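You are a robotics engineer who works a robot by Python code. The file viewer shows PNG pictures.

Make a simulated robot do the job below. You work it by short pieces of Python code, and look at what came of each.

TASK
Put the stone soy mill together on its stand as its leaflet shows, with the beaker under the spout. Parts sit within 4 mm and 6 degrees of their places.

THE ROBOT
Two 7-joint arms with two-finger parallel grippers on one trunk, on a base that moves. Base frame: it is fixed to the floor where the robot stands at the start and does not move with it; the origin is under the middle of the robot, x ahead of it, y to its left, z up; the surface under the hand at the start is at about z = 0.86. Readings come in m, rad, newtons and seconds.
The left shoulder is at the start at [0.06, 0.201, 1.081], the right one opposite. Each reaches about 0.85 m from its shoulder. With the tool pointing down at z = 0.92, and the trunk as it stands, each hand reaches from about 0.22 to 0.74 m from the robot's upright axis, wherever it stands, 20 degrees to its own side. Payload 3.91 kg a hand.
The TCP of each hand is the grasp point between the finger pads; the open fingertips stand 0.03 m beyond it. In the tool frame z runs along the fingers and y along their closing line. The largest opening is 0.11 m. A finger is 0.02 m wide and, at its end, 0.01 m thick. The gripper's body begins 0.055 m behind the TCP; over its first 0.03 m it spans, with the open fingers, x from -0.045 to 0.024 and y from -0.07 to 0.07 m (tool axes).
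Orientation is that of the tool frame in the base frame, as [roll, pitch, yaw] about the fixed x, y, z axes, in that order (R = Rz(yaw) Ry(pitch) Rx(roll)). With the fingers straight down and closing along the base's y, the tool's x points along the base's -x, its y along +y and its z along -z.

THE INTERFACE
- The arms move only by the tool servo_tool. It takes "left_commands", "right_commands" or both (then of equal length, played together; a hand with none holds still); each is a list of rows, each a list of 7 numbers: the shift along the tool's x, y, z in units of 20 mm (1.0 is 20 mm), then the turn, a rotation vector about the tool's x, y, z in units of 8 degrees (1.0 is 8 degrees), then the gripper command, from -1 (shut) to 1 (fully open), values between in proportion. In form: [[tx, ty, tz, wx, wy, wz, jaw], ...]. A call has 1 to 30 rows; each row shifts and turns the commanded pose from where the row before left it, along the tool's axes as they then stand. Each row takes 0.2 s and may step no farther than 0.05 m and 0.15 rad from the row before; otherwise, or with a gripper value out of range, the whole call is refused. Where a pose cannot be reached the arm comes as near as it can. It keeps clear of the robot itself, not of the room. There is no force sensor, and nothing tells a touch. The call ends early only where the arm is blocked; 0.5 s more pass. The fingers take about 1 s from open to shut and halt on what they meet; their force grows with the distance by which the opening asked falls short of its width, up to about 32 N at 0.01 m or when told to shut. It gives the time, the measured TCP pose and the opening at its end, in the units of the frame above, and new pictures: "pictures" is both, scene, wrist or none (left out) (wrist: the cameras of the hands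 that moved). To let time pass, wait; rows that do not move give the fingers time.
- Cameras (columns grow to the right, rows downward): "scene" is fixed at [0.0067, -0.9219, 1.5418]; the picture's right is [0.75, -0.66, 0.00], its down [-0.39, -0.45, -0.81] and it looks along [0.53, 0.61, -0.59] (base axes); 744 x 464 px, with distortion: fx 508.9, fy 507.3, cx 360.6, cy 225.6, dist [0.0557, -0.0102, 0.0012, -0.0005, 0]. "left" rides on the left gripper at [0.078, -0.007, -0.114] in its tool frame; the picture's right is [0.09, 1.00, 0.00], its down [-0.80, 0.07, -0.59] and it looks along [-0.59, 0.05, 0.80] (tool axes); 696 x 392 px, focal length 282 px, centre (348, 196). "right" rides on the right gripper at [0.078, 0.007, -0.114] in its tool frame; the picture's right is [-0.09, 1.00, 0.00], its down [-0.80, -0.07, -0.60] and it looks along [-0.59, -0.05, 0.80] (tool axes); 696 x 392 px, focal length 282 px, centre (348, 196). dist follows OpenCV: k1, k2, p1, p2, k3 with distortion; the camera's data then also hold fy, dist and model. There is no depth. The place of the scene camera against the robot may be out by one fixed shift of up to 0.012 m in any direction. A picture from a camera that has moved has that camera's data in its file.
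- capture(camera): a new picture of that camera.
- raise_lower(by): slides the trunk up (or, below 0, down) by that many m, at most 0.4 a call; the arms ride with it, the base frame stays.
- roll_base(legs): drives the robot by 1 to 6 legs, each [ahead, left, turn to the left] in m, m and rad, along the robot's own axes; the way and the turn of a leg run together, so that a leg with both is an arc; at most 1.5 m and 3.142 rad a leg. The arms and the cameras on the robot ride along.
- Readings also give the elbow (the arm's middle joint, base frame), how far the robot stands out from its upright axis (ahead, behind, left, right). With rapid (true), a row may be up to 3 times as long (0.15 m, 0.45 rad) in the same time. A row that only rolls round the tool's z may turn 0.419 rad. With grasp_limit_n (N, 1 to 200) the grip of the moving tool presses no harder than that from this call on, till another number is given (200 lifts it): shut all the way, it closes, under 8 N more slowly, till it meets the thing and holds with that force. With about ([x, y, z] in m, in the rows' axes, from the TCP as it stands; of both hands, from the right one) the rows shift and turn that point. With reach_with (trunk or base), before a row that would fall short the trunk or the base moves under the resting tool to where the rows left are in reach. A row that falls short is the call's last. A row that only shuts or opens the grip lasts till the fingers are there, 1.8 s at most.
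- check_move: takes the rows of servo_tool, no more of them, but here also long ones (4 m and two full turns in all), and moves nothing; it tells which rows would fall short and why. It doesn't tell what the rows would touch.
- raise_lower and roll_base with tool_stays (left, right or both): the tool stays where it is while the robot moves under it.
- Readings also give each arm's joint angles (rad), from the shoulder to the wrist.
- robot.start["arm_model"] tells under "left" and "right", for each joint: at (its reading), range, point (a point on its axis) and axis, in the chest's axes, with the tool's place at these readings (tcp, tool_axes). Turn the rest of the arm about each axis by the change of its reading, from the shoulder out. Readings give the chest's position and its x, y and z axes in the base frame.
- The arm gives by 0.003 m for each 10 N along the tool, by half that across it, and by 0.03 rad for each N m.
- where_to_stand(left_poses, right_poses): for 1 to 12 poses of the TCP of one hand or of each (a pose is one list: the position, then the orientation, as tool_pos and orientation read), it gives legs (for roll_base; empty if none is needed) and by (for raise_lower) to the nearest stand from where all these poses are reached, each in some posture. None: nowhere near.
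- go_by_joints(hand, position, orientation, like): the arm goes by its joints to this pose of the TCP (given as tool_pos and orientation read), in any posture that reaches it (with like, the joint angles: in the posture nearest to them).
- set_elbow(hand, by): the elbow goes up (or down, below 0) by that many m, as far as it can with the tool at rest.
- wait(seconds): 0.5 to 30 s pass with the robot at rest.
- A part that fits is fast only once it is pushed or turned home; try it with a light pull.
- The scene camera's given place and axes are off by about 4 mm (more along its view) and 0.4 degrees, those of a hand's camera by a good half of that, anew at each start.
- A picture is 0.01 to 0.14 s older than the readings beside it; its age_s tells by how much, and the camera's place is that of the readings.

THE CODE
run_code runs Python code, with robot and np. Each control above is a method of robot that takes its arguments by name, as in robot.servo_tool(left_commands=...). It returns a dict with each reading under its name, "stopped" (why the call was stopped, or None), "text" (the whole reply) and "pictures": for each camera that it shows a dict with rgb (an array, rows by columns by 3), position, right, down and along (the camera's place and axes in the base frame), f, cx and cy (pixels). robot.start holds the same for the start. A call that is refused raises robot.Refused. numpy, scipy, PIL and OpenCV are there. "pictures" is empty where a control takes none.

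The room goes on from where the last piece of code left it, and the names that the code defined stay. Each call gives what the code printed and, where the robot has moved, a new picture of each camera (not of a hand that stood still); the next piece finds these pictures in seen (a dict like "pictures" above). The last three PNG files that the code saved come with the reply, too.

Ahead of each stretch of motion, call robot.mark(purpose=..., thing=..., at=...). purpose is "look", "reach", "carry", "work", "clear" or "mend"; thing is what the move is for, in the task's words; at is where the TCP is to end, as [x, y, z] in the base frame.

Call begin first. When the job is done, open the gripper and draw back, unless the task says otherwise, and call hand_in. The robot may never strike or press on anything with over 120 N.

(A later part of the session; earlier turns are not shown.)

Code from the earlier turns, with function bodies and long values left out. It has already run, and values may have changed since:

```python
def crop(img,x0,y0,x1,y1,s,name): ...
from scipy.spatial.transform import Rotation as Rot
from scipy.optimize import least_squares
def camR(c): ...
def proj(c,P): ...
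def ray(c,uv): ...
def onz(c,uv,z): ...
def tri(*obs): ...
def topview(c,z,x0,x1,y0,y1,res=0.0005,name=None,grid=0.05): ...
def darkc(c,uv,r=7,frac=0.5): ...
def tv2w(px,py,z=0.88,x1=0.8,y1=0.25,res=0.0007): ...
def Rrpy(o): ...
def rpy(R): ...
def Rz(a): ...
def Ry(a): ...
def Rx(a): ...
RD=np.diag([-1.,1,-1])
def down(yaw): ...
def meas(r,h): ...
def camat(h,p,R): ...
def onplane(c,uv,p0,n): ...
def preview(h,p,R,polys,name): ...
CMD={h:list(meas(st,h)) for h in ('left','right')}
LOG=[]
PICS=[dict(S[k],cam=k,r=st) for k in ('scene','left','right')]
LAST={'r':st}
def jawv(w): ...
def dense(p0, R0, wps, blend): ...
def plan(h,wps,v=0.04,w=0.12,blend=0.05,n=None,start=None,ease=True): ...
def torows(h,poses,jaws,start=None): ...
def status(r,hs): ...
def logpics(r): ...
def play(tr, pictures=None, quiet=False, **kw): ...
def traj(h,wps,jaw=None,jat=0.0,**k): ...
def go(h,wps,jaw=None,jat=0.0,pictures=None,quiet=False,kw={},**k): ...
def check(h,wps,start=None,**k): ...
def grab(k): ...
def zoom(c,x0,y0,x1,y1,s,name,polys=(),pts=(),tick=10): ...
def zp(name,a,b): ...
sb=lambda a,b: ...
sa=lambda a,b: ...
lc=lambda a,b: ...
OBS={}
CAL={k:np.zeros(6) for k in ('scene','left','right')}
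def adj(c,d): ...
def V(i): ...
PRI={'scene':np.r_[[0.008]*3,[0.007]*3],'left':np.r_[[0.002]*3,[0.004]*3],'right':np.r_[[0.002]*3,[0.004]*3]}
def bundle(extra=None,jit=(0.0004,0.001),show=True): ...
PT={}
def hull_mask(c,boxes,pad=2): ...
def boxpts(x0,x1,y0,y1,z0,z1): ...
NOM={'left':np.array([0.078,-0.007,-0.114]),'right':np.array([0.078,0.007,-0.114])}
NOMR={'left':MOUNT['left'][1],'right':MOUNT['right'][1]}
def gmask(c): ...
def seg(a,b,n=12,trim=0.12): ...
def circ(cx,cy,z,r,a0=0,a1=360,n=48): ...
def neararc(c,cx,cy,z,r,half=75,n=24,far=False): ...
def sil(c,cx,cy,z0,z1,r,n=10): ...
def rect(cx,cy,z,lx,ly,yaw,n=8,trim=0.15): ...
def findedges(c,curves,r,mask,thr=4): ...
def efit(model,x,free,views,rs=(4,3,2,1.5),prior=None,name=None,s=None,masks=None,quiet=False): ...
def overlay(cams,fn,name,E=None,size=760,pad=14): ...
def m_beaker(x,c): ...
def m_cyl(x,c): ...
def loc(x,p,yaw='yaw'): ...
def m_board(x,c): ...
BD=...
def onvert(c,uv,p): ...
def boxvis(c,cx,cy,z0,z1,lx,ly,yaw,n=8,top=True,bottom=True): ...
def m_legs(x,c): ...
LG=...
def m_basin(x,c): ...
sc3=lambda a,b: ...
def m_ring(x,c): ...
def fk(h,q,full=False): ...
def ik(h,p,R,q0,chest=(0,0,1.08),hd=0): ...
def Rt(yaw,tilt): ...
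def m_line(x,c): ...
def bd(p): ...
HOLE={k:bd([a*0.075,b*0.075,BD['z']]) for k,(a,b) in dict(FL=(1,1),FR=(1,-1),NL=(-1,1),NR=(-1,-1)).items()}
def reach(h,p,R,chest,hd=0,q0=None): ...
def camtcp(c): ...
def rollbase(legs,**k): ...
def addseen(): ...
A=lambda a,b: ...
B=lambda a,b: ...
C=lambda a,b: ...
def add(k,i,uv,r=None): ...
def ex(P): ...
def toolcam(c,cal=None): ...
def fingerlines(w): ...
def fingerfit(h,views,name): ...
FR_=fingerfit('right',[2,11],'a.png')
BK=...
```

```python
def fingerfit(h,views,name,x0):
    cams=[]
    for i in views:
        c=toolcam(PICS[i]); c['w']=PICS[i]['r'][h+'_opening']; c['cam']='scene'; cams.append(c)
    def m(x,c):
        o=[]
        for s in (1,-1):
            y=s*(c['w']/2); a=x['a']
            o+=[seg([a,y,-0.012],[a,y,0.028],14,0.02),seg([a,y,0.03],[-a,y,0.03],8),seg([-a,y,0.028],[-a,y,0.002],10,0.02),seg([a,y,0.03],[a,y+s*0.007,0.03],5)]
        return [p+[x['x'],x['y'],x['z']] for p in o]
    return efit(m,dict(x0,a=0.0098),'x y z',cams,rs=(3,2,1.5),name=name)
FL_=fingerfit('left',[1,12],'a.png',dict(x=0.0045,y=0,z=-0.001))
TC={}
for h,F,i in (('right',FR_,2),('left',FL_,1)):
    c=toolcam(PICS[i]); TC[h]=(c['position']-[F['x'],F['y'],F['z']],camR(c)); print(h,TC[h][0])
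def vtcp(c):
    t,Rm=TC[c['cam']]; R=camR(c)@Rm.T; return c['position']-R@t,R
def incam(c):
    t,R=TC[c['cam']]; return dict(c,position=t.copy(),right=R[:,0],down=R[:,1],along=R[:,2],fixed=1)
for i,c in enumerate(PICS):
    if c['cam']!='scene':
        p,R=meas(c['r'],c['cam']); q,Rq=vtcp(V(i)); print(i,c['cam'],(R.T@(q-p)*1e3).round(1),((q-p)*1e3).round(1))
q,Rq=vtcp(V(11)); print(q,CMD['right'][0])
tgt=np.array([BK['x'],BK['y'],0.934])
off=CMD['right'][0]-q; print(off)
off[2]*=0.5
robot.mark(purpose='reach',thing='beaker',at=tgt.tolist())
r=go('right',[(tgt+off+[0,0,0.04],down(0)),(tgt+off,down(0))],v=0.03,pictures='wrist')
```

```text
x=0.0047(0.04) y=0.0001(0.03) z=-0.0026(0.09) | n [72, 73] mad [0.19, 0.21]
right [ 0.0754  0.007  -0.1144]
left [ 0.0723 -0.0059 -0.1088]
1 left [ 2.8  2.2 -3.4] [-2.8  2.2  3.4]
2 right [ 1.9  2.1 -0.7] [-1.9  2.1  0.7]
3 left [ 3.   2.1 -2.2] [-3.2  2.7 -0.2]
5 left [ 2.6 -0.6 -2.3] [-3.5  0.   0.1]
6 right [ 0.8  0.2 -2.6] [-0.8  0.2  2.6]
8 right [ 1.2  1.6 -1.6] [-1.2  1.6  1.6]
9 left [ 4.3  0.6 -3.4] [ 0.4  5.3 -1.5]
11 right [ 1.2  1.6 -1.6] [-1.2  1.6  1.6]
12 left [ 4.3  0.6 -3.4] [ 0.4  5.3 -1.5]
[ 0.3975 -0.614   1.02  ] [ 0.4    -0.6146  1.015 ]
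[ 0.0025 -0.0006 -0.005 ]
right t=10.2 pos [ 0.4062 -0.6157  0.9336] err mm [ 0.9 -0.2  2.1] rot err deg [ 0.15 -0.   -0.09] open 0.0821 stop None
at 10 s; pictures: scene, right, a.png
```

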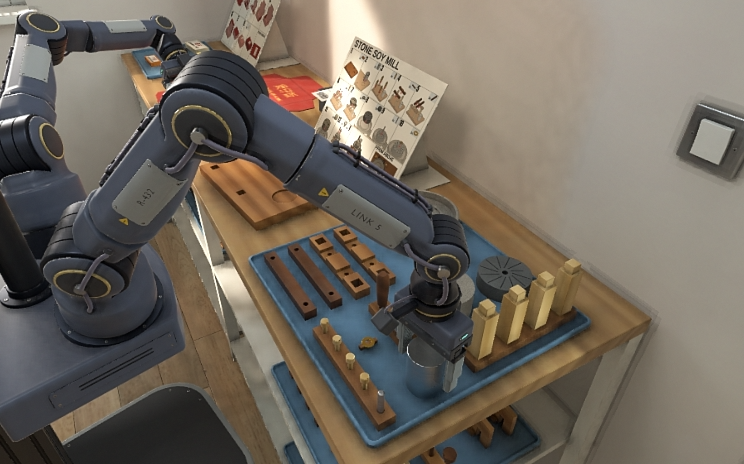

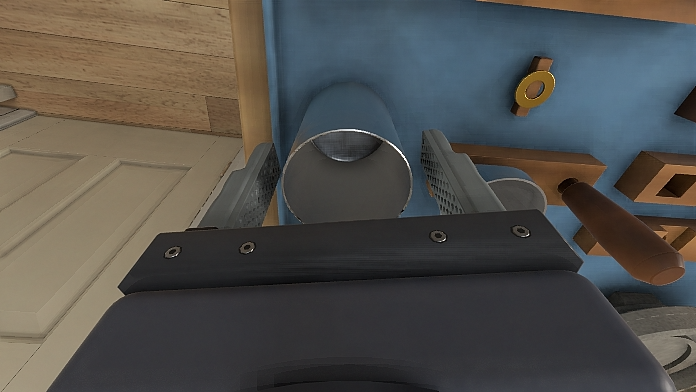

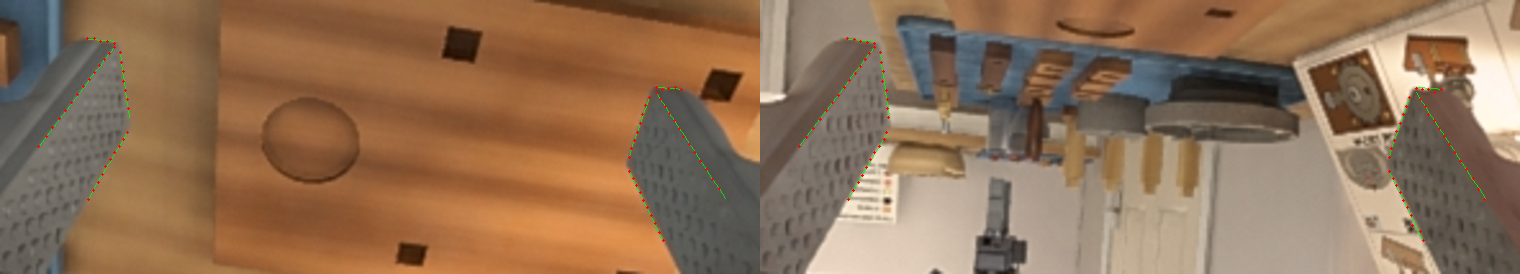

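```python
IMP={}
def updimp():
    for h in ('left','right'):
        seenk=set();L=[];Rs=[]
        for c in PICS:
            if c['cam']==h and tuple(c['position']) not in seenk:
                seenk.add(tuple(c['position'])); p,R=meas(c['r'],h); L.append(R.T@(c['position']-p)); Rs.append(R.T@camR(c))
        IMP[h]=(np.mean(L,0),Rot.from_matrix(np.array(Rs)).mean().as_matrix()); print(h,len(L),IMP[h][0],np.std(L,0))
updimp()
def tcpest(c):
    h=c['cam']; p,R=meas(c['r'],h); t,Rm=IMP[h]; R2=camR(c)@Rm.T; p2=c['position']-R2@t
    return (p+p2)/2,Rot.from_matrix(np.array([R,R2])).mean().as_matrix()
TC0={h:(TC[h][0].copy(),TC[h][1].copy()) for h in TC}
PIV=np.array([0,0,0.02])
def mount(h,d):
    t,R=TC0[h]; D=Rot.from_rotvec(d[3:]).as_matrix(); return PIV+D@(t-PIV)+d[:3],D@R
def mk(c,p,R): return dict(c,position=p,right=R[:,0],down=R[:,1],along=R[:,2])
def Vc(c,cal,j=np.zeros(6)):
    if c['cam']=='scene': return adj(c,cal)
    if 'tcp' not in c: c['tcp']=tcpest(c)
    p,R=c['tcp']; R=Rot.from_rotvec(j[3:]).as_matrix()@R; t,Rm=mount(c['cam'],cal); return mk(c,p+j[:3]+R@t,R@Rm)
def V(i):
    c=PICS[i] if isinstance(i,(int,np.integer)) else i
    return Vc(c,CAL[c['cam']],c.get('jit',np.zeros(6)))
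CAL['left']=np.zeros(6);CAL['right']=np.zeros(6)
PRI.update({h:np.r_[0.0003,0.0003,0.0006,[0.004]*3] for h in ('left','right')})
def bundle(extra=None,jit=(0.0008,0.0015),show=False):
    names=[k for k,o in OBS.items() if len(o)>1]; views=sorted({i for k in names for i in OBS[k] if PICS[i]['cam']!='scene'})
    P0=np.array([tri(*[(V(i),uv) for i,uv in OBS[k].items()])[0] for k in names])
    ck=list(CAL); js=np.r_[[jit[0]]*3,[jit[1]]*3]
    allv=sorted({i for k in names for i in OBS[k]})
    byv={i:([n for n,k in enumerate(names) if i in OBS[k]],np.array([OBS[k][i] for k in names if i in OBS[k]])) for i in allv}
    def un(x): return {k:x[6*j:6*j+6] for j,k in enumerate(ck)},{i:x[18+6*j:24+6*j] for j,i in enumerate(views)},x[18+6*len(views):].reshape(-1,3)
    def f(x):
        cal,J,P=un(x); res=[]
        for i,(ii,uv) in byv.items():
            c=Vc(PICS[i],cal[PICS[i]['cam']],J.get(i,np.zeros(6))); res.append(((proj(c,P[ii])-uv)/0.3).ravel())
        res+=[cal[k]/PRI[k] for k in ck]+[J[i]/js for i in views]
        if extra: res.append(np.array(extra(dict(zip(names,P)))))
        return np.concatenate(res)
    x0=np.r_[np.concatenate([CAL[k] for k in ck]),np.zeros(6*len(views)),P0.ravel()]
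    s=least_squares(f,x0,loss='soft_l1',x_scale=0.001); cal,J,P=un(s.x); CAL.update({k:v.copy() for k,v in cal.items()})
    PT.update(dict(zip(names,P)))
    for h in TC: TC[h]=mount(h,CAL[h])
    sd=np.sqrt(np.diag(np.linalg.inv(s.jac.T@s.jac)))
    for j,k in enumerate(ck): print(k,(cal[k][:3]*1e3).round(1),np.degrees(cal[k][3:]).round(2),'sd',(sd[6*j:6*j+3]*1e3).round(1),np.degrees(sd[6*j+3:6*j+6]).round(2))
    for i in views: PICS[i]['jit']=J[i].copy(); print(' view',i,PICS[i]['cam'],(J[i][:3]*1e3).round(1),np.degrees(J[i][3:]).round(2))
    if show:
        for k,p in zip(names,P): print(k,p,max(np.abs(proj(V(i),p)-uv).max() for i,uv in OBS[k].items()).round(1))
iv=len(PICS)-1; print(iv)
add('washer',iv,(535,88.7))
bundle(ex,show=True)
BK=efit(lambda x,c:[circ(x['x'],x['y'],x['z1'],x['r'])],dict(BK,x=0.404,y=-0.616,z1=0.941,r=0.029),'x y z1 r',[0,2,6,11,iv],rs=(3,2,1.5))
BH=efit(lambda x,c:[circ(x['x'],x['y'],x['z'],BK['r'])],dict(x=0.001,y=0,z=-0.007),'x y z',[incam(PICS[iv])],rs=(5,3,2),name='a.png',masks=lambda c:gmask(PICS[iv]))
```

```text
left 4 [ 0.0765 -0.006  -0.1142] [0.0006 0.0011 0.0006]
right 4 [ 0.0771  0.007  -0.1152] [0.0007 0.0008 0.0008]
13
scene [ 3.5  5.5 -4.9] [-0.17 -0.2   0.04] sd [2.  2.8 2.3] [0.16 0.12 0.13]
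left [ 0.2  0.  -0.1] [-0.01 -0.01 -0.05] sd [0.4 0.3 0.6] [0.12 0.13 0.11]
right [-0.   0.  -0.1] [ 0.05 -0.06 -0.1 ] sd [0.3 0.3 0.6] [0.12 0.14 0.11]
 view 1 left [-0.9 -0.3  0.5] [ 0.   -0.01 -0.  ]
 view 2 right [ 0.  -0.   0.6] [-0.   -0.03 -0.04]
 view 6 right [ 0.3 -0.1  0.3] [0.03 0.01 0.05]
 view 11 right [ 0.3  0.5 -0.3] [-0.02  0.01 -0.  ]
 view 12 left [ 0.6  0.2 -1.4] [0.01 0.01 0.01]
 view 13 right [-0.5 -0.1 -0.2] [-0.01  0.    0.01]
bar1L [ 0.3821 -0.2216  0.8839] 0.2
bar1R [ 0.3563 -0.3692  0.8839] 0.1
bar2L [ 0.4333 -0.2307  0.8839] 0.1
bar2R [ 0.4073 -0.3782  0.8839] 0.2
bm1pL [ 0.4805 -0.2796  0.8759] 0.1
bm1pR [ 0.4684 -0.3485  0.8759] 0.1
bm2pL [ 0.5375 -0.2895  0.8758] 0.1
bm2pR [ 0.5254 -0.3585  0.8759] 0.2
hNR [0.4575 0.0313 0.8857] 0.5
hNL [0.4697 0.1803 0.8857] 0.9
hFR [0.6065 0.0202 0.8856] 0.1
hFL [0.6194 0.1698 0.8859] 0.9
bm1sR [ 0.4613 -0.3879  0.884 ] 0.3
bm2sL [ 0.544  -0.2505  0.8839] 0.1
bdNR [ 0.4178 -0.0955  0.8856] 0.8
peg1 [ 0.3433 -0.4431  0.9083] 0.2
peg2 [ 0.3358 -0.4852  0.9082] 0.1
peg3 [ 0.3281 -0.5272  0.9082] 0.4
peg4 [ 0.3204 -0.5691  0.9083] 0.6
pin [ 0.3124 -0.6139  0.9231] 0.0
washer [ 0.3885 -0.5016  0.8734] 0.3
pbar1 [ 0.2951 -0.6291  0.8813] 0.3
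pbar2 [ 0.3322 -0.4227  0.8791] 0.1
hbar1 [ 0.4429 -0.4418  0.8797] 0.2
stoneC [ 0.6825 -0.559   0.8959] 0.1
runH [ 0.5631 -0.4879  0.9138] 0.1
x=0.4040(0.08) y=-0.6159(0.04) z1=0.9425(0.12) r=0.0288(0.04) | n [48, 34, 38, 48, 29] mad [0.36, 0.17, 0.24, 0.14, 0.21]
x=0.0028(0.11) y=0.0002(0.06) z=-0.0115(0.21) | n [30] mad [0.19]
at 10 s; pictures: a.png
```

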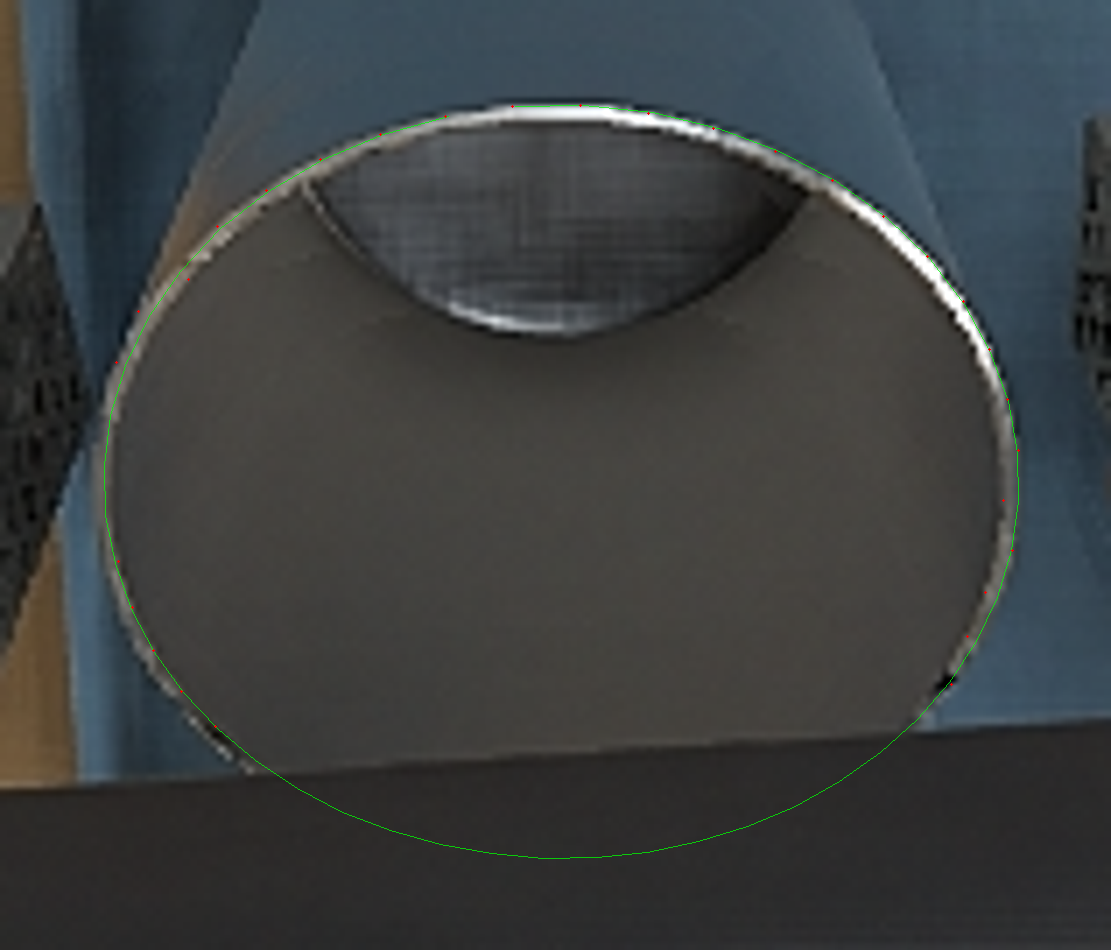

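```python
ZT=0.8638
BD=efit(m_board,dict(BD,x=0.538,y=0.1005,z=0.8857),'x y z yaw h by br',[1,2,6,12],rs=(3,2,1.5))
def grip(h,j=-1,n=1,**kw):
    return play({h:([tuple(CMD[h])]*n,[j]*n)},**kw)
REC=bd([0,-0.15,BD['z']]); print(REC)
robot.mark(purpose='reach',thing='beaker',at=CMD['right'][0].tolist())
r=grip('right',kw={}) if False else grip('right')
p0=CMD['right'][0].copy()
hov=REC+[0.002,0,0.0696+0.012]
robot.mark(purpose='carry',thing='beaker',at=hov.tolist())
r=go('right',[(p0+[0,0,0.135],down(0)),(hov+[0,-0.02,0.085],down(0)),(hov,down(0))],blend=0.06,pictures='wrist')
```

```text
x=0.5380(0.06) y=0.1006(0.06) z=0.8856(0.05) yaw=-4.3471(0.03) h=0.0186(0.12) by=-0.1500(0.10) br=0.0294(0.05) | n [155, 62, 74, 207] mad [0.09, 0.13, 0.1, 0.22]
[ 0.5267 -0.0489  0.8856]
right t=11.4 pos [ 0.4052 -0.6147  0.9331] err mm [-0.1  0.8  1.6] rot err deg [-0.21  0.   -0.15] open 0.058 stop None
right t=16.7 pos [ 0.5273 -0.046   0.9666] err mm [-1.4  2.9 -0.6] rot err deg [-0.21  0.11 -0.15] open 0.058 stop None
at 17 s; pictures: scene, right
```

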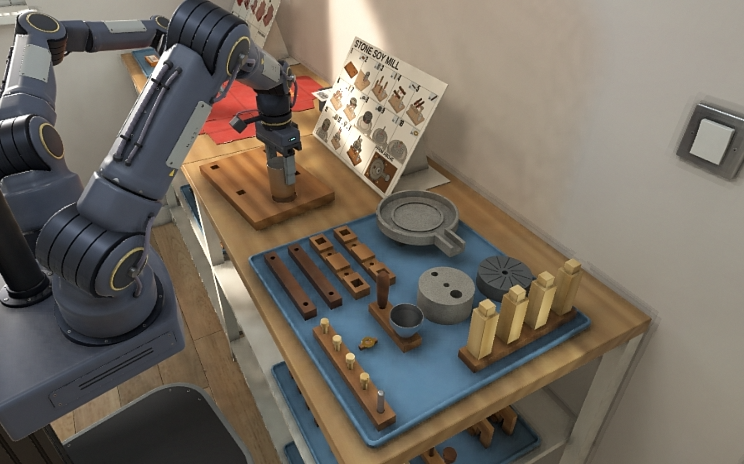

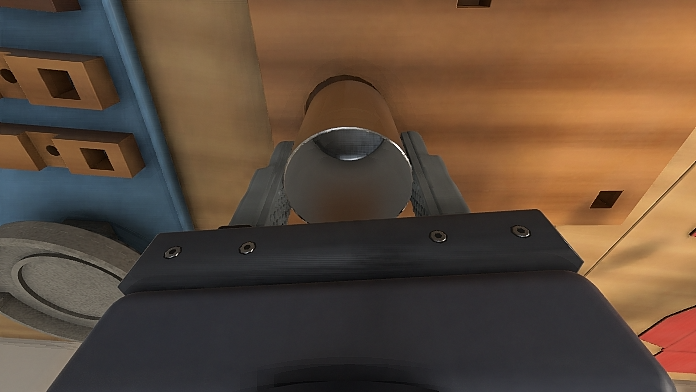

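```python
iv=len(PICS)-1; cl=grab('left'); il=len(PICS)-1
def bmask(c):
    if c['cam']!='right': return hull_mask(c,[np.r_[circ(*REC[:2],0.895,0.032),circ(*REC[:2],1.0,0.032)]])
    p,R=vtcp(c); return hull_mask(c,[p+np.r_[circ(0.002,0,-0.009,0.03),circ(0.002,0,0.07,0.029)]@R.T])
B1=efit(m_board,BD,'x y z yaw',[iv],rs=(4,3,2,1.5),name='a.png',masks=bmask,prior={'z':0.001})
p,R=vtcp(V(iv)); print(p,np.degrees(Rot.from_matrix(R@RD.T).as_rotvec()))
def m_bk(x,c): return [neararc(c,x['x'],x['y'],x['z0'],0.029,60)]+sil(c,x['x'],x['y'],x['z0'],x['z0']+0.06,0.029)
K=efit(m_bk,dict(x=p[0]-0.002,y=p[1],z0=p[2]-0.0696),'x y z0',[iv],rs=(3,2,1.5),name='b.png',prior={'z0':0.0007})
print('recess',loc(B1,[0,-0.15,B1['z']]))
zoom(V(il),280,90,380,200,9,'c.png',polys=m_bk(K,V(il))+[circ(*loc(BD,[0,-0.15,0])[:2],BD['z'],0.0295)])
```

```text
x=0.5396(0.30) y=0.1006(0.19) z=0.8852(0.27) yaw=-4.4890(0.24) | n [20] mad [0.1]
[ 0.5276 -0.0464  0.9669] [-0.177   0.0877 -0.1013]
x=0.5271(0.25) y=-0.0467(0.11) z0=0.8878(1.27) | n [41] mad [0.49]
recess [ 0.5279 -0.049   0.8852]
at 17 s; pictures: a.png, b.png, c.png
```

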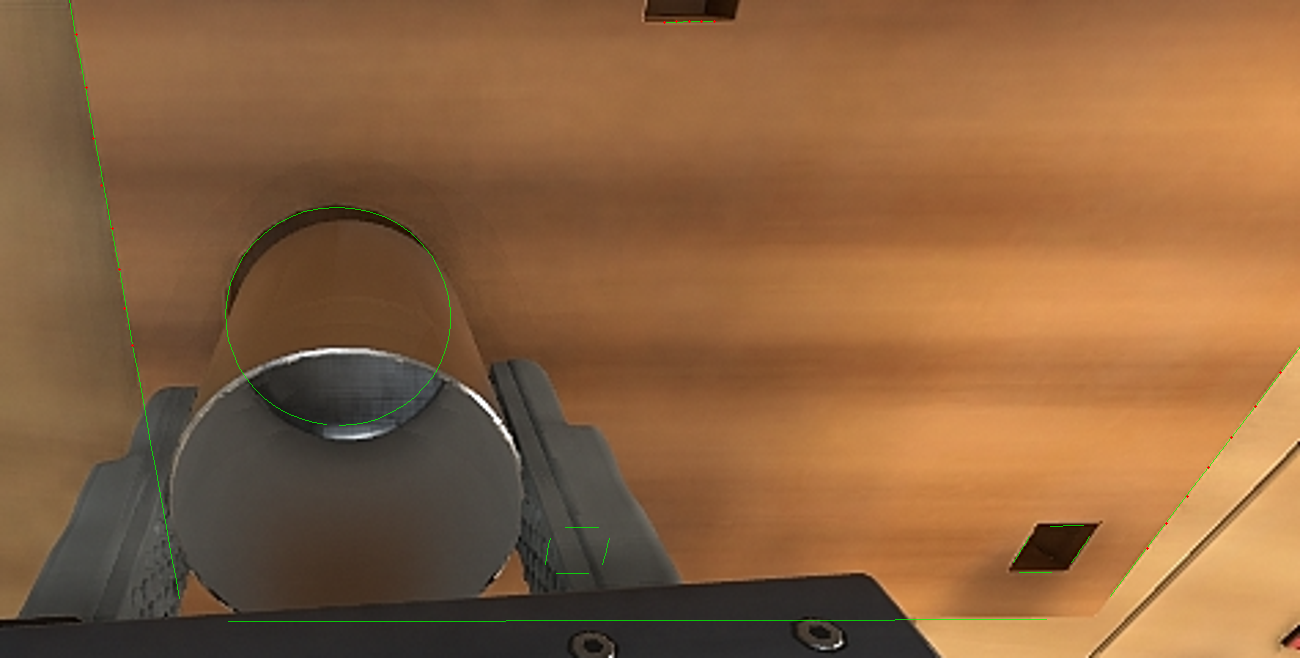

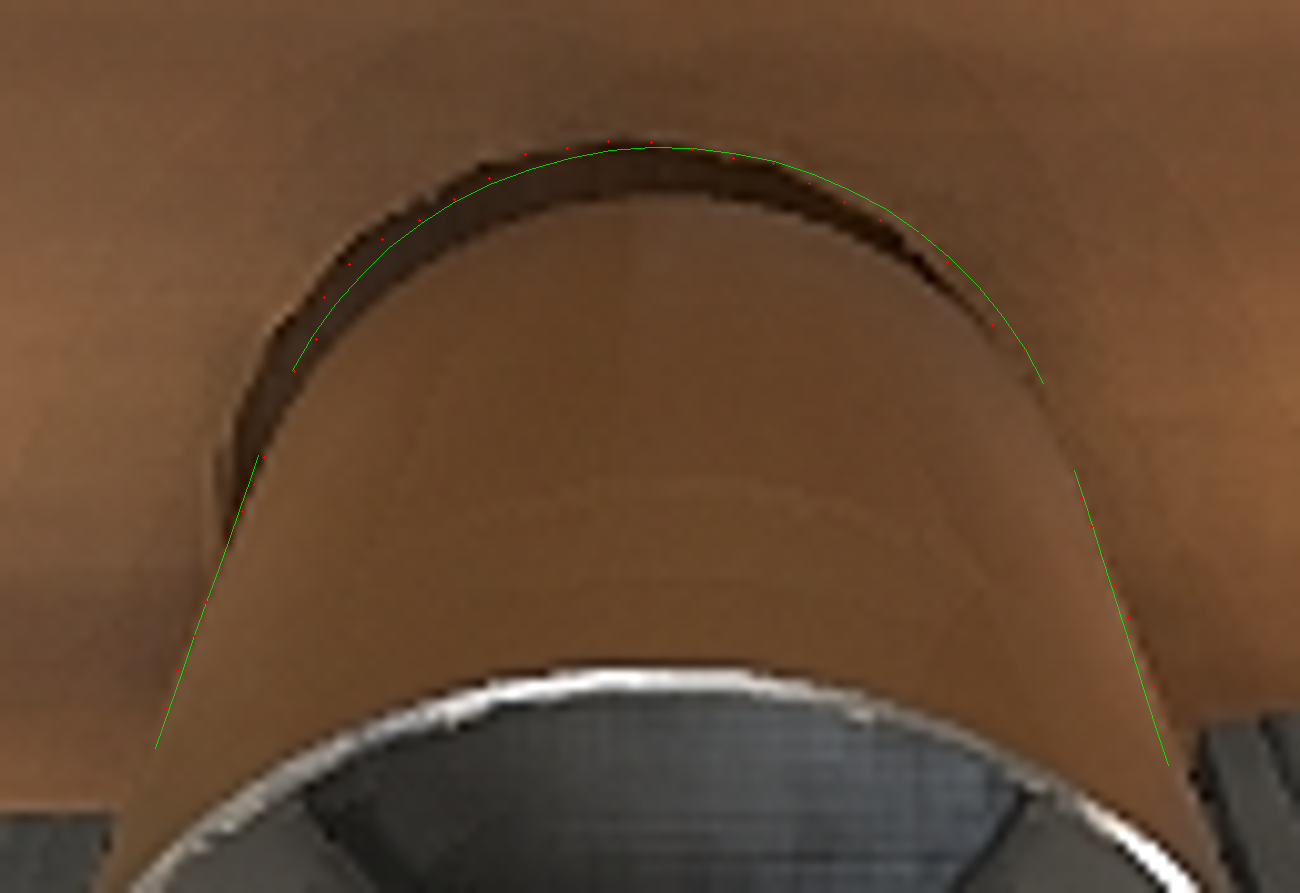

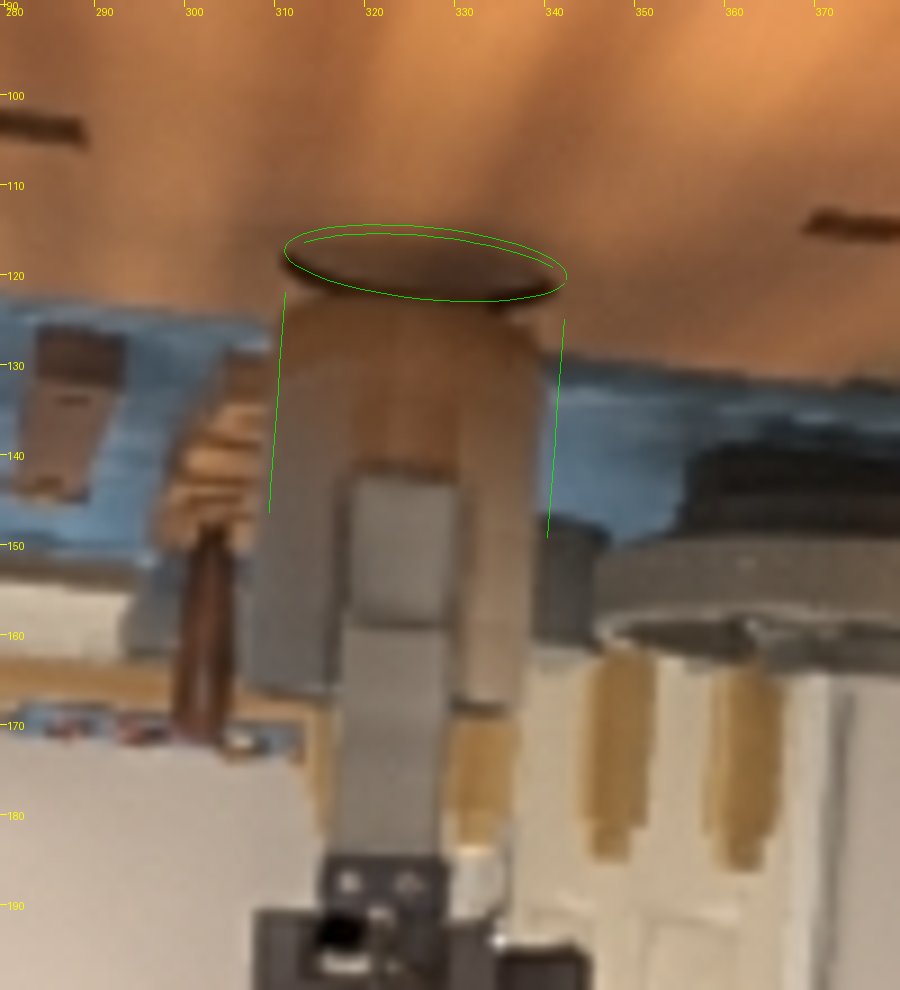

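```python
def register(i,curves,masks=None,name=None,rs=(4,3,2,1.5),sp=0.001,sr=0.0015,quiet=False):
    c0=PICS[i]; j=c0.get('jit',np.zeros(6)).copy(); js=np.r_[[sp]*3,[sr]*3]; cal=CAL[c0['cam']]
    for r in rs:
        c=Vc(c0,cal,j); m=gmask(c)
        if masks: m=m|masks(c)
        cur=curves(c); E=findedges(c,cur,r,m); e,n,ok,w=E; P=np.concatenate(cur)
        f=lambda v:np.r_[(((proj(Vc(c0,cal,v*js),P)-e)*n).sum(1)*w)[ok]/0.3,v]
        def rho(z):
            o=np.stack([np.log1p(z),1/(1+z),-1/(1+z)**2]); o[0,-6:]=z[-6:];o[1,-6:]=1;o[2,-6:]=0; return o
        s=least_squares(f,j/js,loss=rho); j=s.x*js
    c0['jit']=j; c=V(i); sd=np.sqrt(np.diag(np.linalg.inv(s.jac.T@s.jac)))*js
    if not quiet: print('reg',i,c0['cam'],(j[:3]*1e3).round(1),np.degrees(j[3:]).round(2),'sd',(sd[:3]*1e3).round(2),'n',ok.sum(),'mad',np.median(np.abs(((proj(c,P)-e)*n).sum(1)[ok])).round(2))
    if name: overlay([c],curves,name,[E])
    return c
def gmask(c):
    if c['cam']=='scene': return np.zeros(c['rgb'].shape[:2],np.uint8)
    h=c['cam']; w=c['r'][h+'_opening']/2
    bx=[boxpts(-0.01,0.01,s*w,s*(w+0.012),-0.01,0.03) for s in (1,-1)]+[boxpts(-0.011,0.011,s*w,s*(w+0.019),-0.06,0.006) for s in (1,-1)]+[boxpts(-0.045,0.024,-0.07,0.07,-0.08,-0.055)]
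    m=hull_mask(incam(c),bx,3); m[260:]=1
    return m
register(iv,lambda c:m_board(BD,c),bmask); register(il,lambda c:m_board(BD,c),bmask)
p,R=vtcp(V(iv)); print(p)
def m_bk(x,c): return sil(c,x['x'],x['y'],x['z0']+0.005,x['z0']+0.07,0.029,20)+([circ(x['x'],x['y'],x['z0']+0.078,0.029,90,270,30)] if c['cam']=='right' else [])
K=efit(m_bk,dict(x=p[0]-0.0028,y=p[1],z0=p[2]-0.0690),'x y z0',[iv,il],rs=(3,2,1.5),name='b.png')
print(REC,REC[:2]-[K['x'],K['y']])
```

```text
reg 14 right [-1.5 -0.2  0.5] [ 0.04  0.02 -0.08] sd [0.14 0.22 0.28] n 34 mad 0.09
reg 15 left [ 1.   1.3 -2.2] [ 0.06 -0.1   0.  ] sd [0.27 0.32 0.21] n 171 mad 0.19
[ 0.5261 -0.0466  0.9674]
x=0.5256(0.13) y=-0.0467(0.07) z0=0.8938(0.35) | n [38, 38] mad [0.3, 0.27]
[ 0.5267 -0.0489  0.8856] [ 0.0011 -0.0022]
at 17 s; pictures: b.png
```

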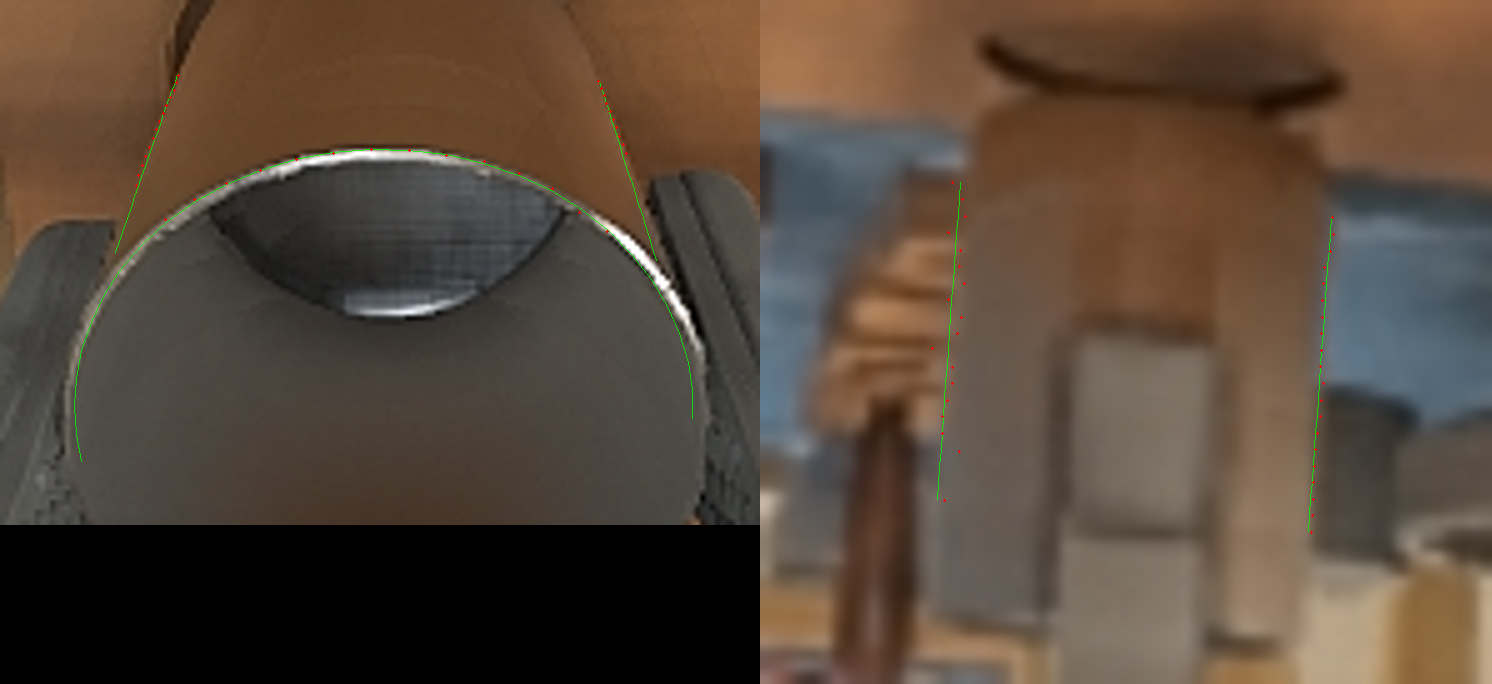

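```python
p0=CMD['right'][0].copy(); d=np.array([0.0015,-0.0022,0])
robot.mark(purpose='carry',thing='beaker',at=(REC+[0.0015,0,0.065]).tolist())
r=go('right',[(p0+d+[0,0,-0.006],down(0)),(p0+d+[0,0,-0.0185],down(0))],v=0.006,blend=0.002,pictures='wrist')
iv=len(PICS)-1; cl=grab('left'); il=len(PICS)-1
register(iv,lambda c:m_board(BD,c),bmask); register(il,lambda c:m_board(BD,c),bmask); print(vtcp(V(iv))[0])
zoom(V(il),280,90,380,200,9,'c.png',polys=[circ(*REC[:2],BD['z'],0.0295)])
zoom(V(iv),270,60,430,230,6,'a.png',polys=[circ(*REC[:2],BD['z'],0.0295)])
```

```text
right t=17.8 pos [ 0.5293 -0.0493  0.9508] err mm [-0.9  1.8  2.1] rot err deg [-0.09  0.   -0.03] open 0.0579 stop None
reg 16 right [-0.1 -0.5 -0.1] [0.   0.02 0.  ] sd [0.17 0.21 0.29] n 30 mad 0.14
reg 17 left [ 1.   1.6 -2. ] [ 0.09 -0.09  0.  ] sd [0.28 0.35 0.22] n 173 mad 0.18
[ 0.5287 -0.0504  0.951 ]
at 18 s; pictures: scene, right, c.png, a.png
```

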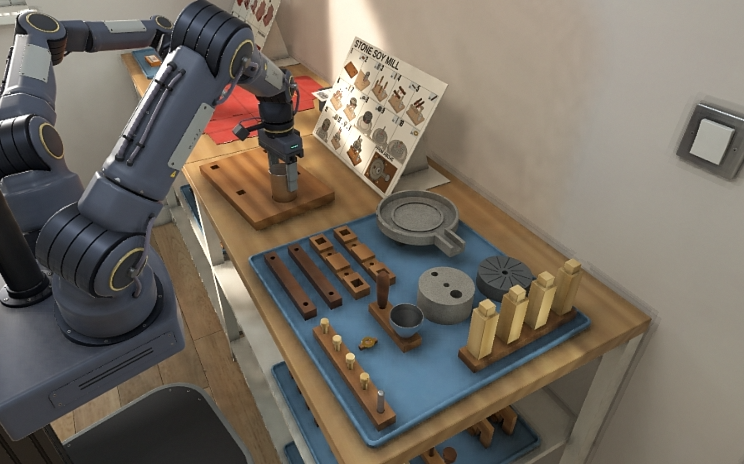

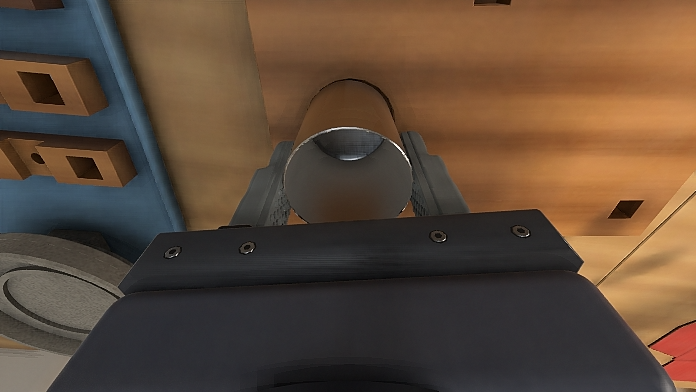

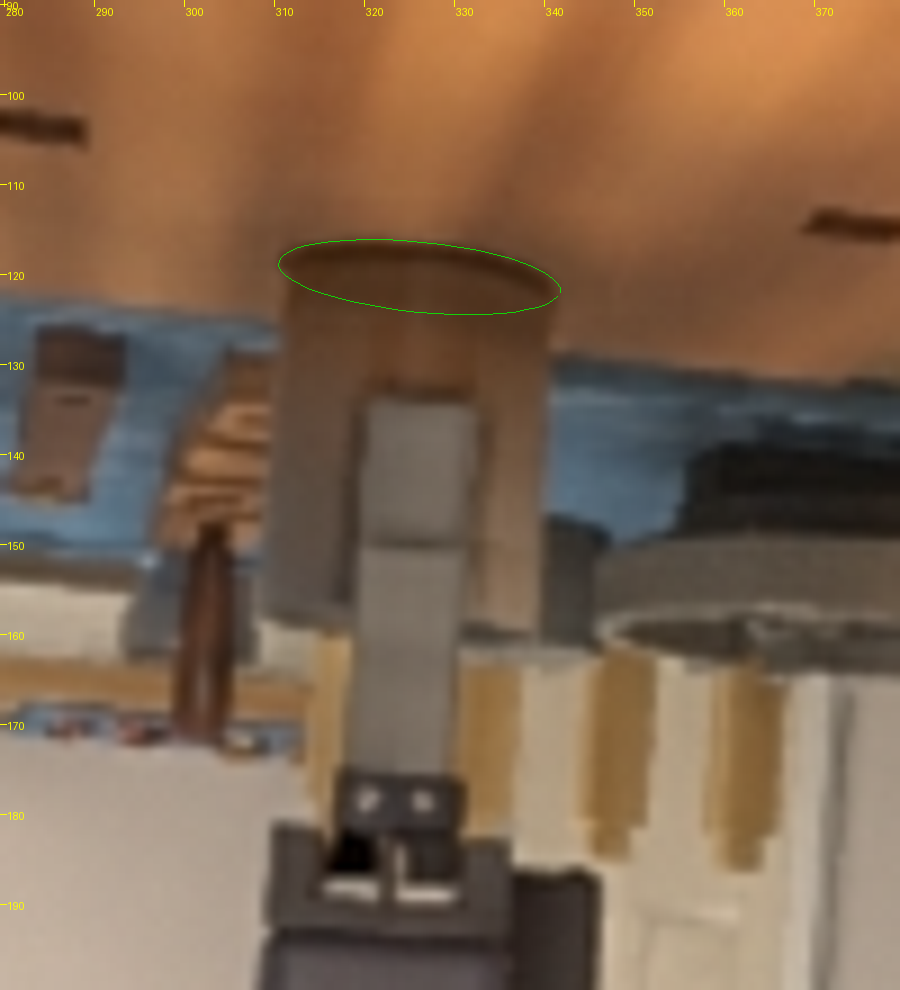

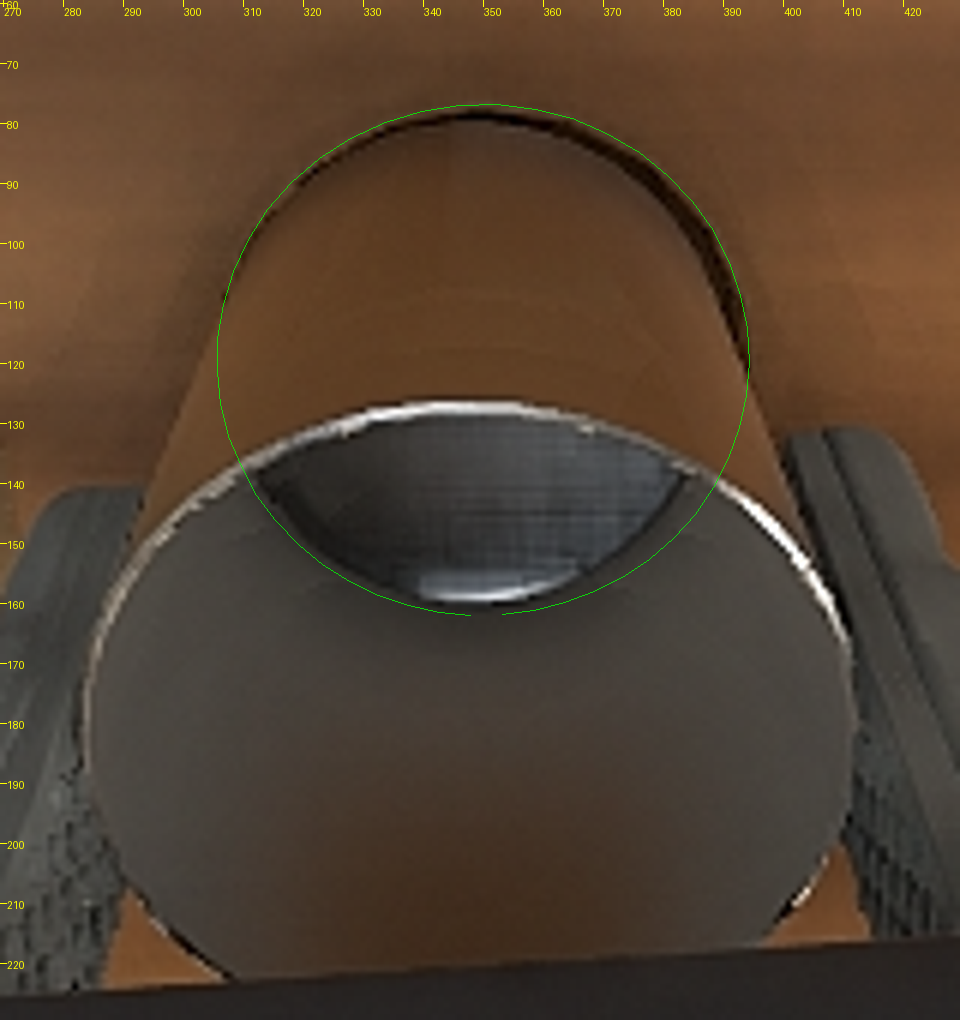

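```python
HIST={'left':[],'right':[]}
def note_free(h,r=None):
    r=r or LAST['r']; HIST[h].append((CMD[h][0].copy(),CMD[h][1].copy(),*meas(r,h)))
def rebase(h,n=12):
    Hs=HIST[h][-n:]; c=np.mean([a[0] for a in Hs],0)
    def f(v):
        D=Rot.from_rotvec(v[3:]).as_matrix()
        return np.concatenate([np.r_[(c+D@(p-c)+v[:3]-q)/0.001,Rot.from_matrix(D@R@Q.T).as_rotvec()/0.002] for p,R,q,Q in Hs])
    v=least_squares(f,np.zeros(6),x_scale=0.001).x; D=Rot.from_rotvec(v[3:]).as_matrix(); T=lambda p:c+D@(p-c)+v[:3]
    HIST[h]=[(T(p),D@R,q,Q) for p,R,q,Q in HIST[h]]; CMD[h]=[T(CMD[h][0]),D@CMD[h][1]]
    print('rebase',h,(v[:3]*1e3).round(1),np.degrees(v[3:]).round(2),'resid',[((q-p)*1e3).round(1).tolist() for p,R,q,Q in HIST[h][-4:]])
for r_,cm in LOG[1:-1]: HIST['right'].append((cm['right'][0],cm['right'][1],*meas(r_,'right')))
rebase('right')
ZH=0.8800
LG=efit(m_legs,dict(LG,x=0.5085,y=-0.637,z0=ZH,z1=ZH+0.0885,z2=ZH+0.105),'x y yaw d w t z1 z2',[0])
LEGP=[loc(LG,[i*LG['d'],0,0]) for i in range(4)]
TILT=38; GH=0.066
Rg=Rt(LG['yaw'],TILT); g=LEGP[0]+[0,0,ZH+GH]; hov=g-0.06*Rg[:,2]
robot.mark(purpose='clear',thing='beaker',at=(CMD['right'][0]+[0,0,0.08]).tolist())
r=grip('right',jawv(0.078),quiet=True)
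p0=CMD['right'][0].copy()
robot.mark(purpose='reach',thing='leg',at=hov.tolist())
P,J=traj('right',[(p0+[0,0,0.11],down(0)),(hov+[-0.02,0.08,0.06],Rg),(hov,Rg)],jaw=jawv(0.056),jat=0.4,blend=[0.05,0.08])
r=play({'right':(P,J)},pictures='wrist'); note_free('right')
```

```text
rebase right [-0.5  0.6  1.6] [-0.1   0.03 -0.03] resid [[-0.8, -1.7, 1.5], [1.5, -0.8, 0.2], [0.5, 0.2, -0.3], [-1.2, 2.4, -1.4]]
x=0.5090(0.16) y=-0.6374(0.11) yaw=-9.9241(0.05) d=0.0622(0.07) w=0.0278(0.13) t=0.0177(0.11) z1=0.9689(0.21) z2=0.9856(0.19) | n [360] mad [0.15]
right t=23.8 pos [ 0.4743 -0.6303  0.9937] err mm [1.7 0.7 0.4] rot err deg [ 0.08  0.29 -0.  ] open 0.056 stop None
at 24 s; pictures: scene, right
```

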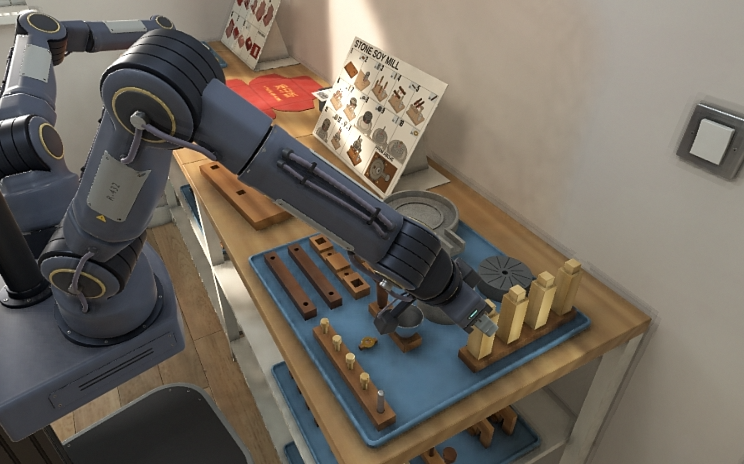

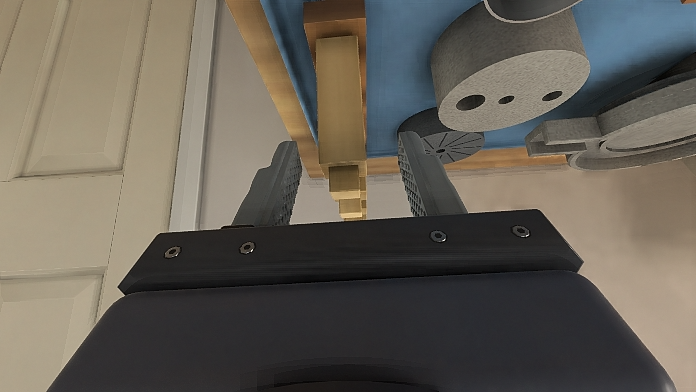

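```python
iv=len(PICS)-1
def m_leg1(x,c):
    return boxvis(c,x['x'],x['y'],x['z0'],x['z0']+x['H'],x['w'],x['w'],x['yaw'],n=14,top='vis')+boxvis(c,x['x'],x['y'],x['z0']+x['H'],x['z0']+x['H']+x['T'],x['t'],x['t'],x['yaw'],n=6,bottom=False)
L0=dict(x=LEGP[0][0],y=LEGP[0][1],z0=ZH,H=0.089,T=0.0165,w=0.028,t=0.0178,yaw=-10.0)
L=efit(m_leg1,L0,'x y z0 H T t yaw',[iv],rs=(4,3,2,1.5),name='a.png')
L=efit(m_leg1,L,'x y z0 H T t w',[iv,0],rs=(3,2,1.5))
print(vtcp(V(iv))[0],CMD['right'][0])
cl=grab('left'); zoom(V(cl),230,10,460,200,5,'b.png',polys=[circ(*REC[:2],BD['z']+0.074,0.03)])
zoom(V(iv),410,0,696,190,5,'c.png',tick=20)
```

```text
Traceback (most recent call last):
  File "code29", line 6, in <module>
    L=efit(m_leg1,L0,'x y z0 H T t yaw',[iv],rs=(4,3,2,1.5),name='a.png')
  File "code12", line 63, in efit
    so=least_squares(f,np.zeros(len(free)),loss='cauchy' if r<3 else 'soft_l1',diff_step=None); res=f(so.x,True)
  File "code12", line 58, in f
    d=((proj(c,np.concatenate(model(y,c)))-e)*n).sum(1); o.append(d[ok] if raw else (d*w)[ok]/0.3)
        ~~~~~~~~~~~~~~~~~~~~~~~~~~~~~~~~~~^~
ValueError: operands could not be broadcast together with shapes (98,2) (92,2)
at 24 s; pictures: none, as the robot has not moved
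```

```python
class VC: mode='free'; store=[]; k=0
def keep(v):
    if VC.mode=='rec': VC.store.append(v); return v
    if VC.mode=='play': v=VC.store[VC.k]; VC.k+=1
    return v
def boxvis(c,cx,cy,z0,z1,lx,ly,yaw,n=8,top=True,bottom=True):
    R=Rz(yaw); q=R.T@(c['position']-[cx,cy,0]); cs=((-1,-1),(-1,1),(1,1),(1,-1)); e=0.004
    vis=keep([q[0]<-lx/2-e,q[1]>ly/2+e,q[0]>lx/2+e,q[1]<-ly/2-e,q[2]>z1+0.01])
    P=[np.array([cx,cy,0])+R@[a*lx/2,b*ly/2,0] for a,b in cs]; Z=lambda p,z:np.array([p[0],p[1],z]); o=[]
    for i in range(4):
        j=(i+1)%4
        if (top==True and vis[4]) or (top and vis[i]): o.append(seg(Z(P[i],z1),Z(P[j],z1),n,0.15))
        if bottom and vis[i]: o.append(seg(Z(P[i],z0),Z(P[j],z0),n,0.15))
        if vis[i] or vis[(i-1)%4]: o.append(seg(Z(P[i],z0),Z(P[i],z1),n,0.1))
    return o
def efit(model,x,free,views,rs=(4,3,2,1.5),prior=None,name=None,s=None,masks=None,quiet=False):
    x=dict(x); cams=[V(v) if not isinstance(v,dict) or 'fixed' not in v else v for v in views]; free=free.split()
    ms=[gmask(c) for c in cams]
    if masks: ms=[m|masks(c) for m,c in zip(ms,cams)]
    x00=dict(x); sca=np.array([1.0 if k.startswith(('yaw','ang')) else 0.001 for k in free]); npr=len(free)+len(prior or {})
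    def rho(z):
        o=np.stack([np.log1p(z),1/(1+z),-1/(1+z)**2]); o[0,-npr:]=z[-npr:];o[1,-npr:]=1;o[2,-npr:]=0; return o
    for r in rs:
        VC.mode='rec';VC.store=[]
        E=[findedges(c,model(x,c),r,m) for c,m in zip(cams,ms)]
        def f(v,raw=False):
            y=dict(x,**{k:x[k]+a*b for k,a,b in zip(free,v,sca)}); o=[]; VC.mode='play';VC.k=0
            for c,(e,n,ok,w) in zip(cams,E):
                d=((proj(c,np.concatenate(model(y,c)))-e)*n).sum(1); o.append(d[ok] if raw else (d*w)[ok]/(0.3 if r<3 else 0.8))
            if raw: return o
            o.append(v*0.01)
            if prior: o.append(np.array([(y[k]-x00[k])/sd for k,sd in prior.items()]))
            return np.concatenate(o)
        so=least_squares(f,np.zeros(len(free)),loss=rho); res=f(so.x,True); VC.mode='free'
        x.update({k:x[k]+a*b for k,a,b in zip(free,so.x,sca)})
    sd=np.sqrt(np.abs(np.diag(np.linalg.pinv(so.jac.T@so.jac))))
    if not quiet: print(' '.join('%s=%.4f(%.2f)'%(k,x[k],q) for k,q in zip(free,sd)),'| n',[len(a) for a in res],'mad',[round(float(np.median(np.abs(a))),2) if len(a) else None for a in res])
    if name: overlay(cams,lambda c:model(x,c),name,E)
    return x
L=efit(m_leg1,L0,'x y z0 H T t',[iv],rs=(4,3,2,1.5),name='a.png')
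L=efit(m_leg1,L,'x y z0 H T t w',[iv,0],rs=(3,2,1.5))
print(vtcp(V(iv))[0],CMD['right'][0])
cl=grab('left'); zoom(V(cl),230,10,460,200,5,'b.png',polys=[circ(*REC[:2],BD['z']+0.074,0.03)])
zoom(V(iv),410,0,696,190,5,'c.png',tick=20)
```

```text
x=0.4908(0.61) y=-0.6343(0.17) z0=0.8994(0.68) H=0.0832(0.44) T=0.0083(0.18) t=0.0190(0.12) | n [86] mad [0.33]
x=0.4959(0.23) y=-0.6354(0.06) z0=0.8950(0.30) H=0.0856(0.25) T=0.0087(0.17) t=0.0196(0.10) w=0.0289(0.12) | n [87, 100] mad [0.34, 0.46]
[ 0.4739 -0.6306  0.9936] [ 0.4726 -0.631   0.9933]
at 24 s; pictures: a.png, b.png, c.png
```

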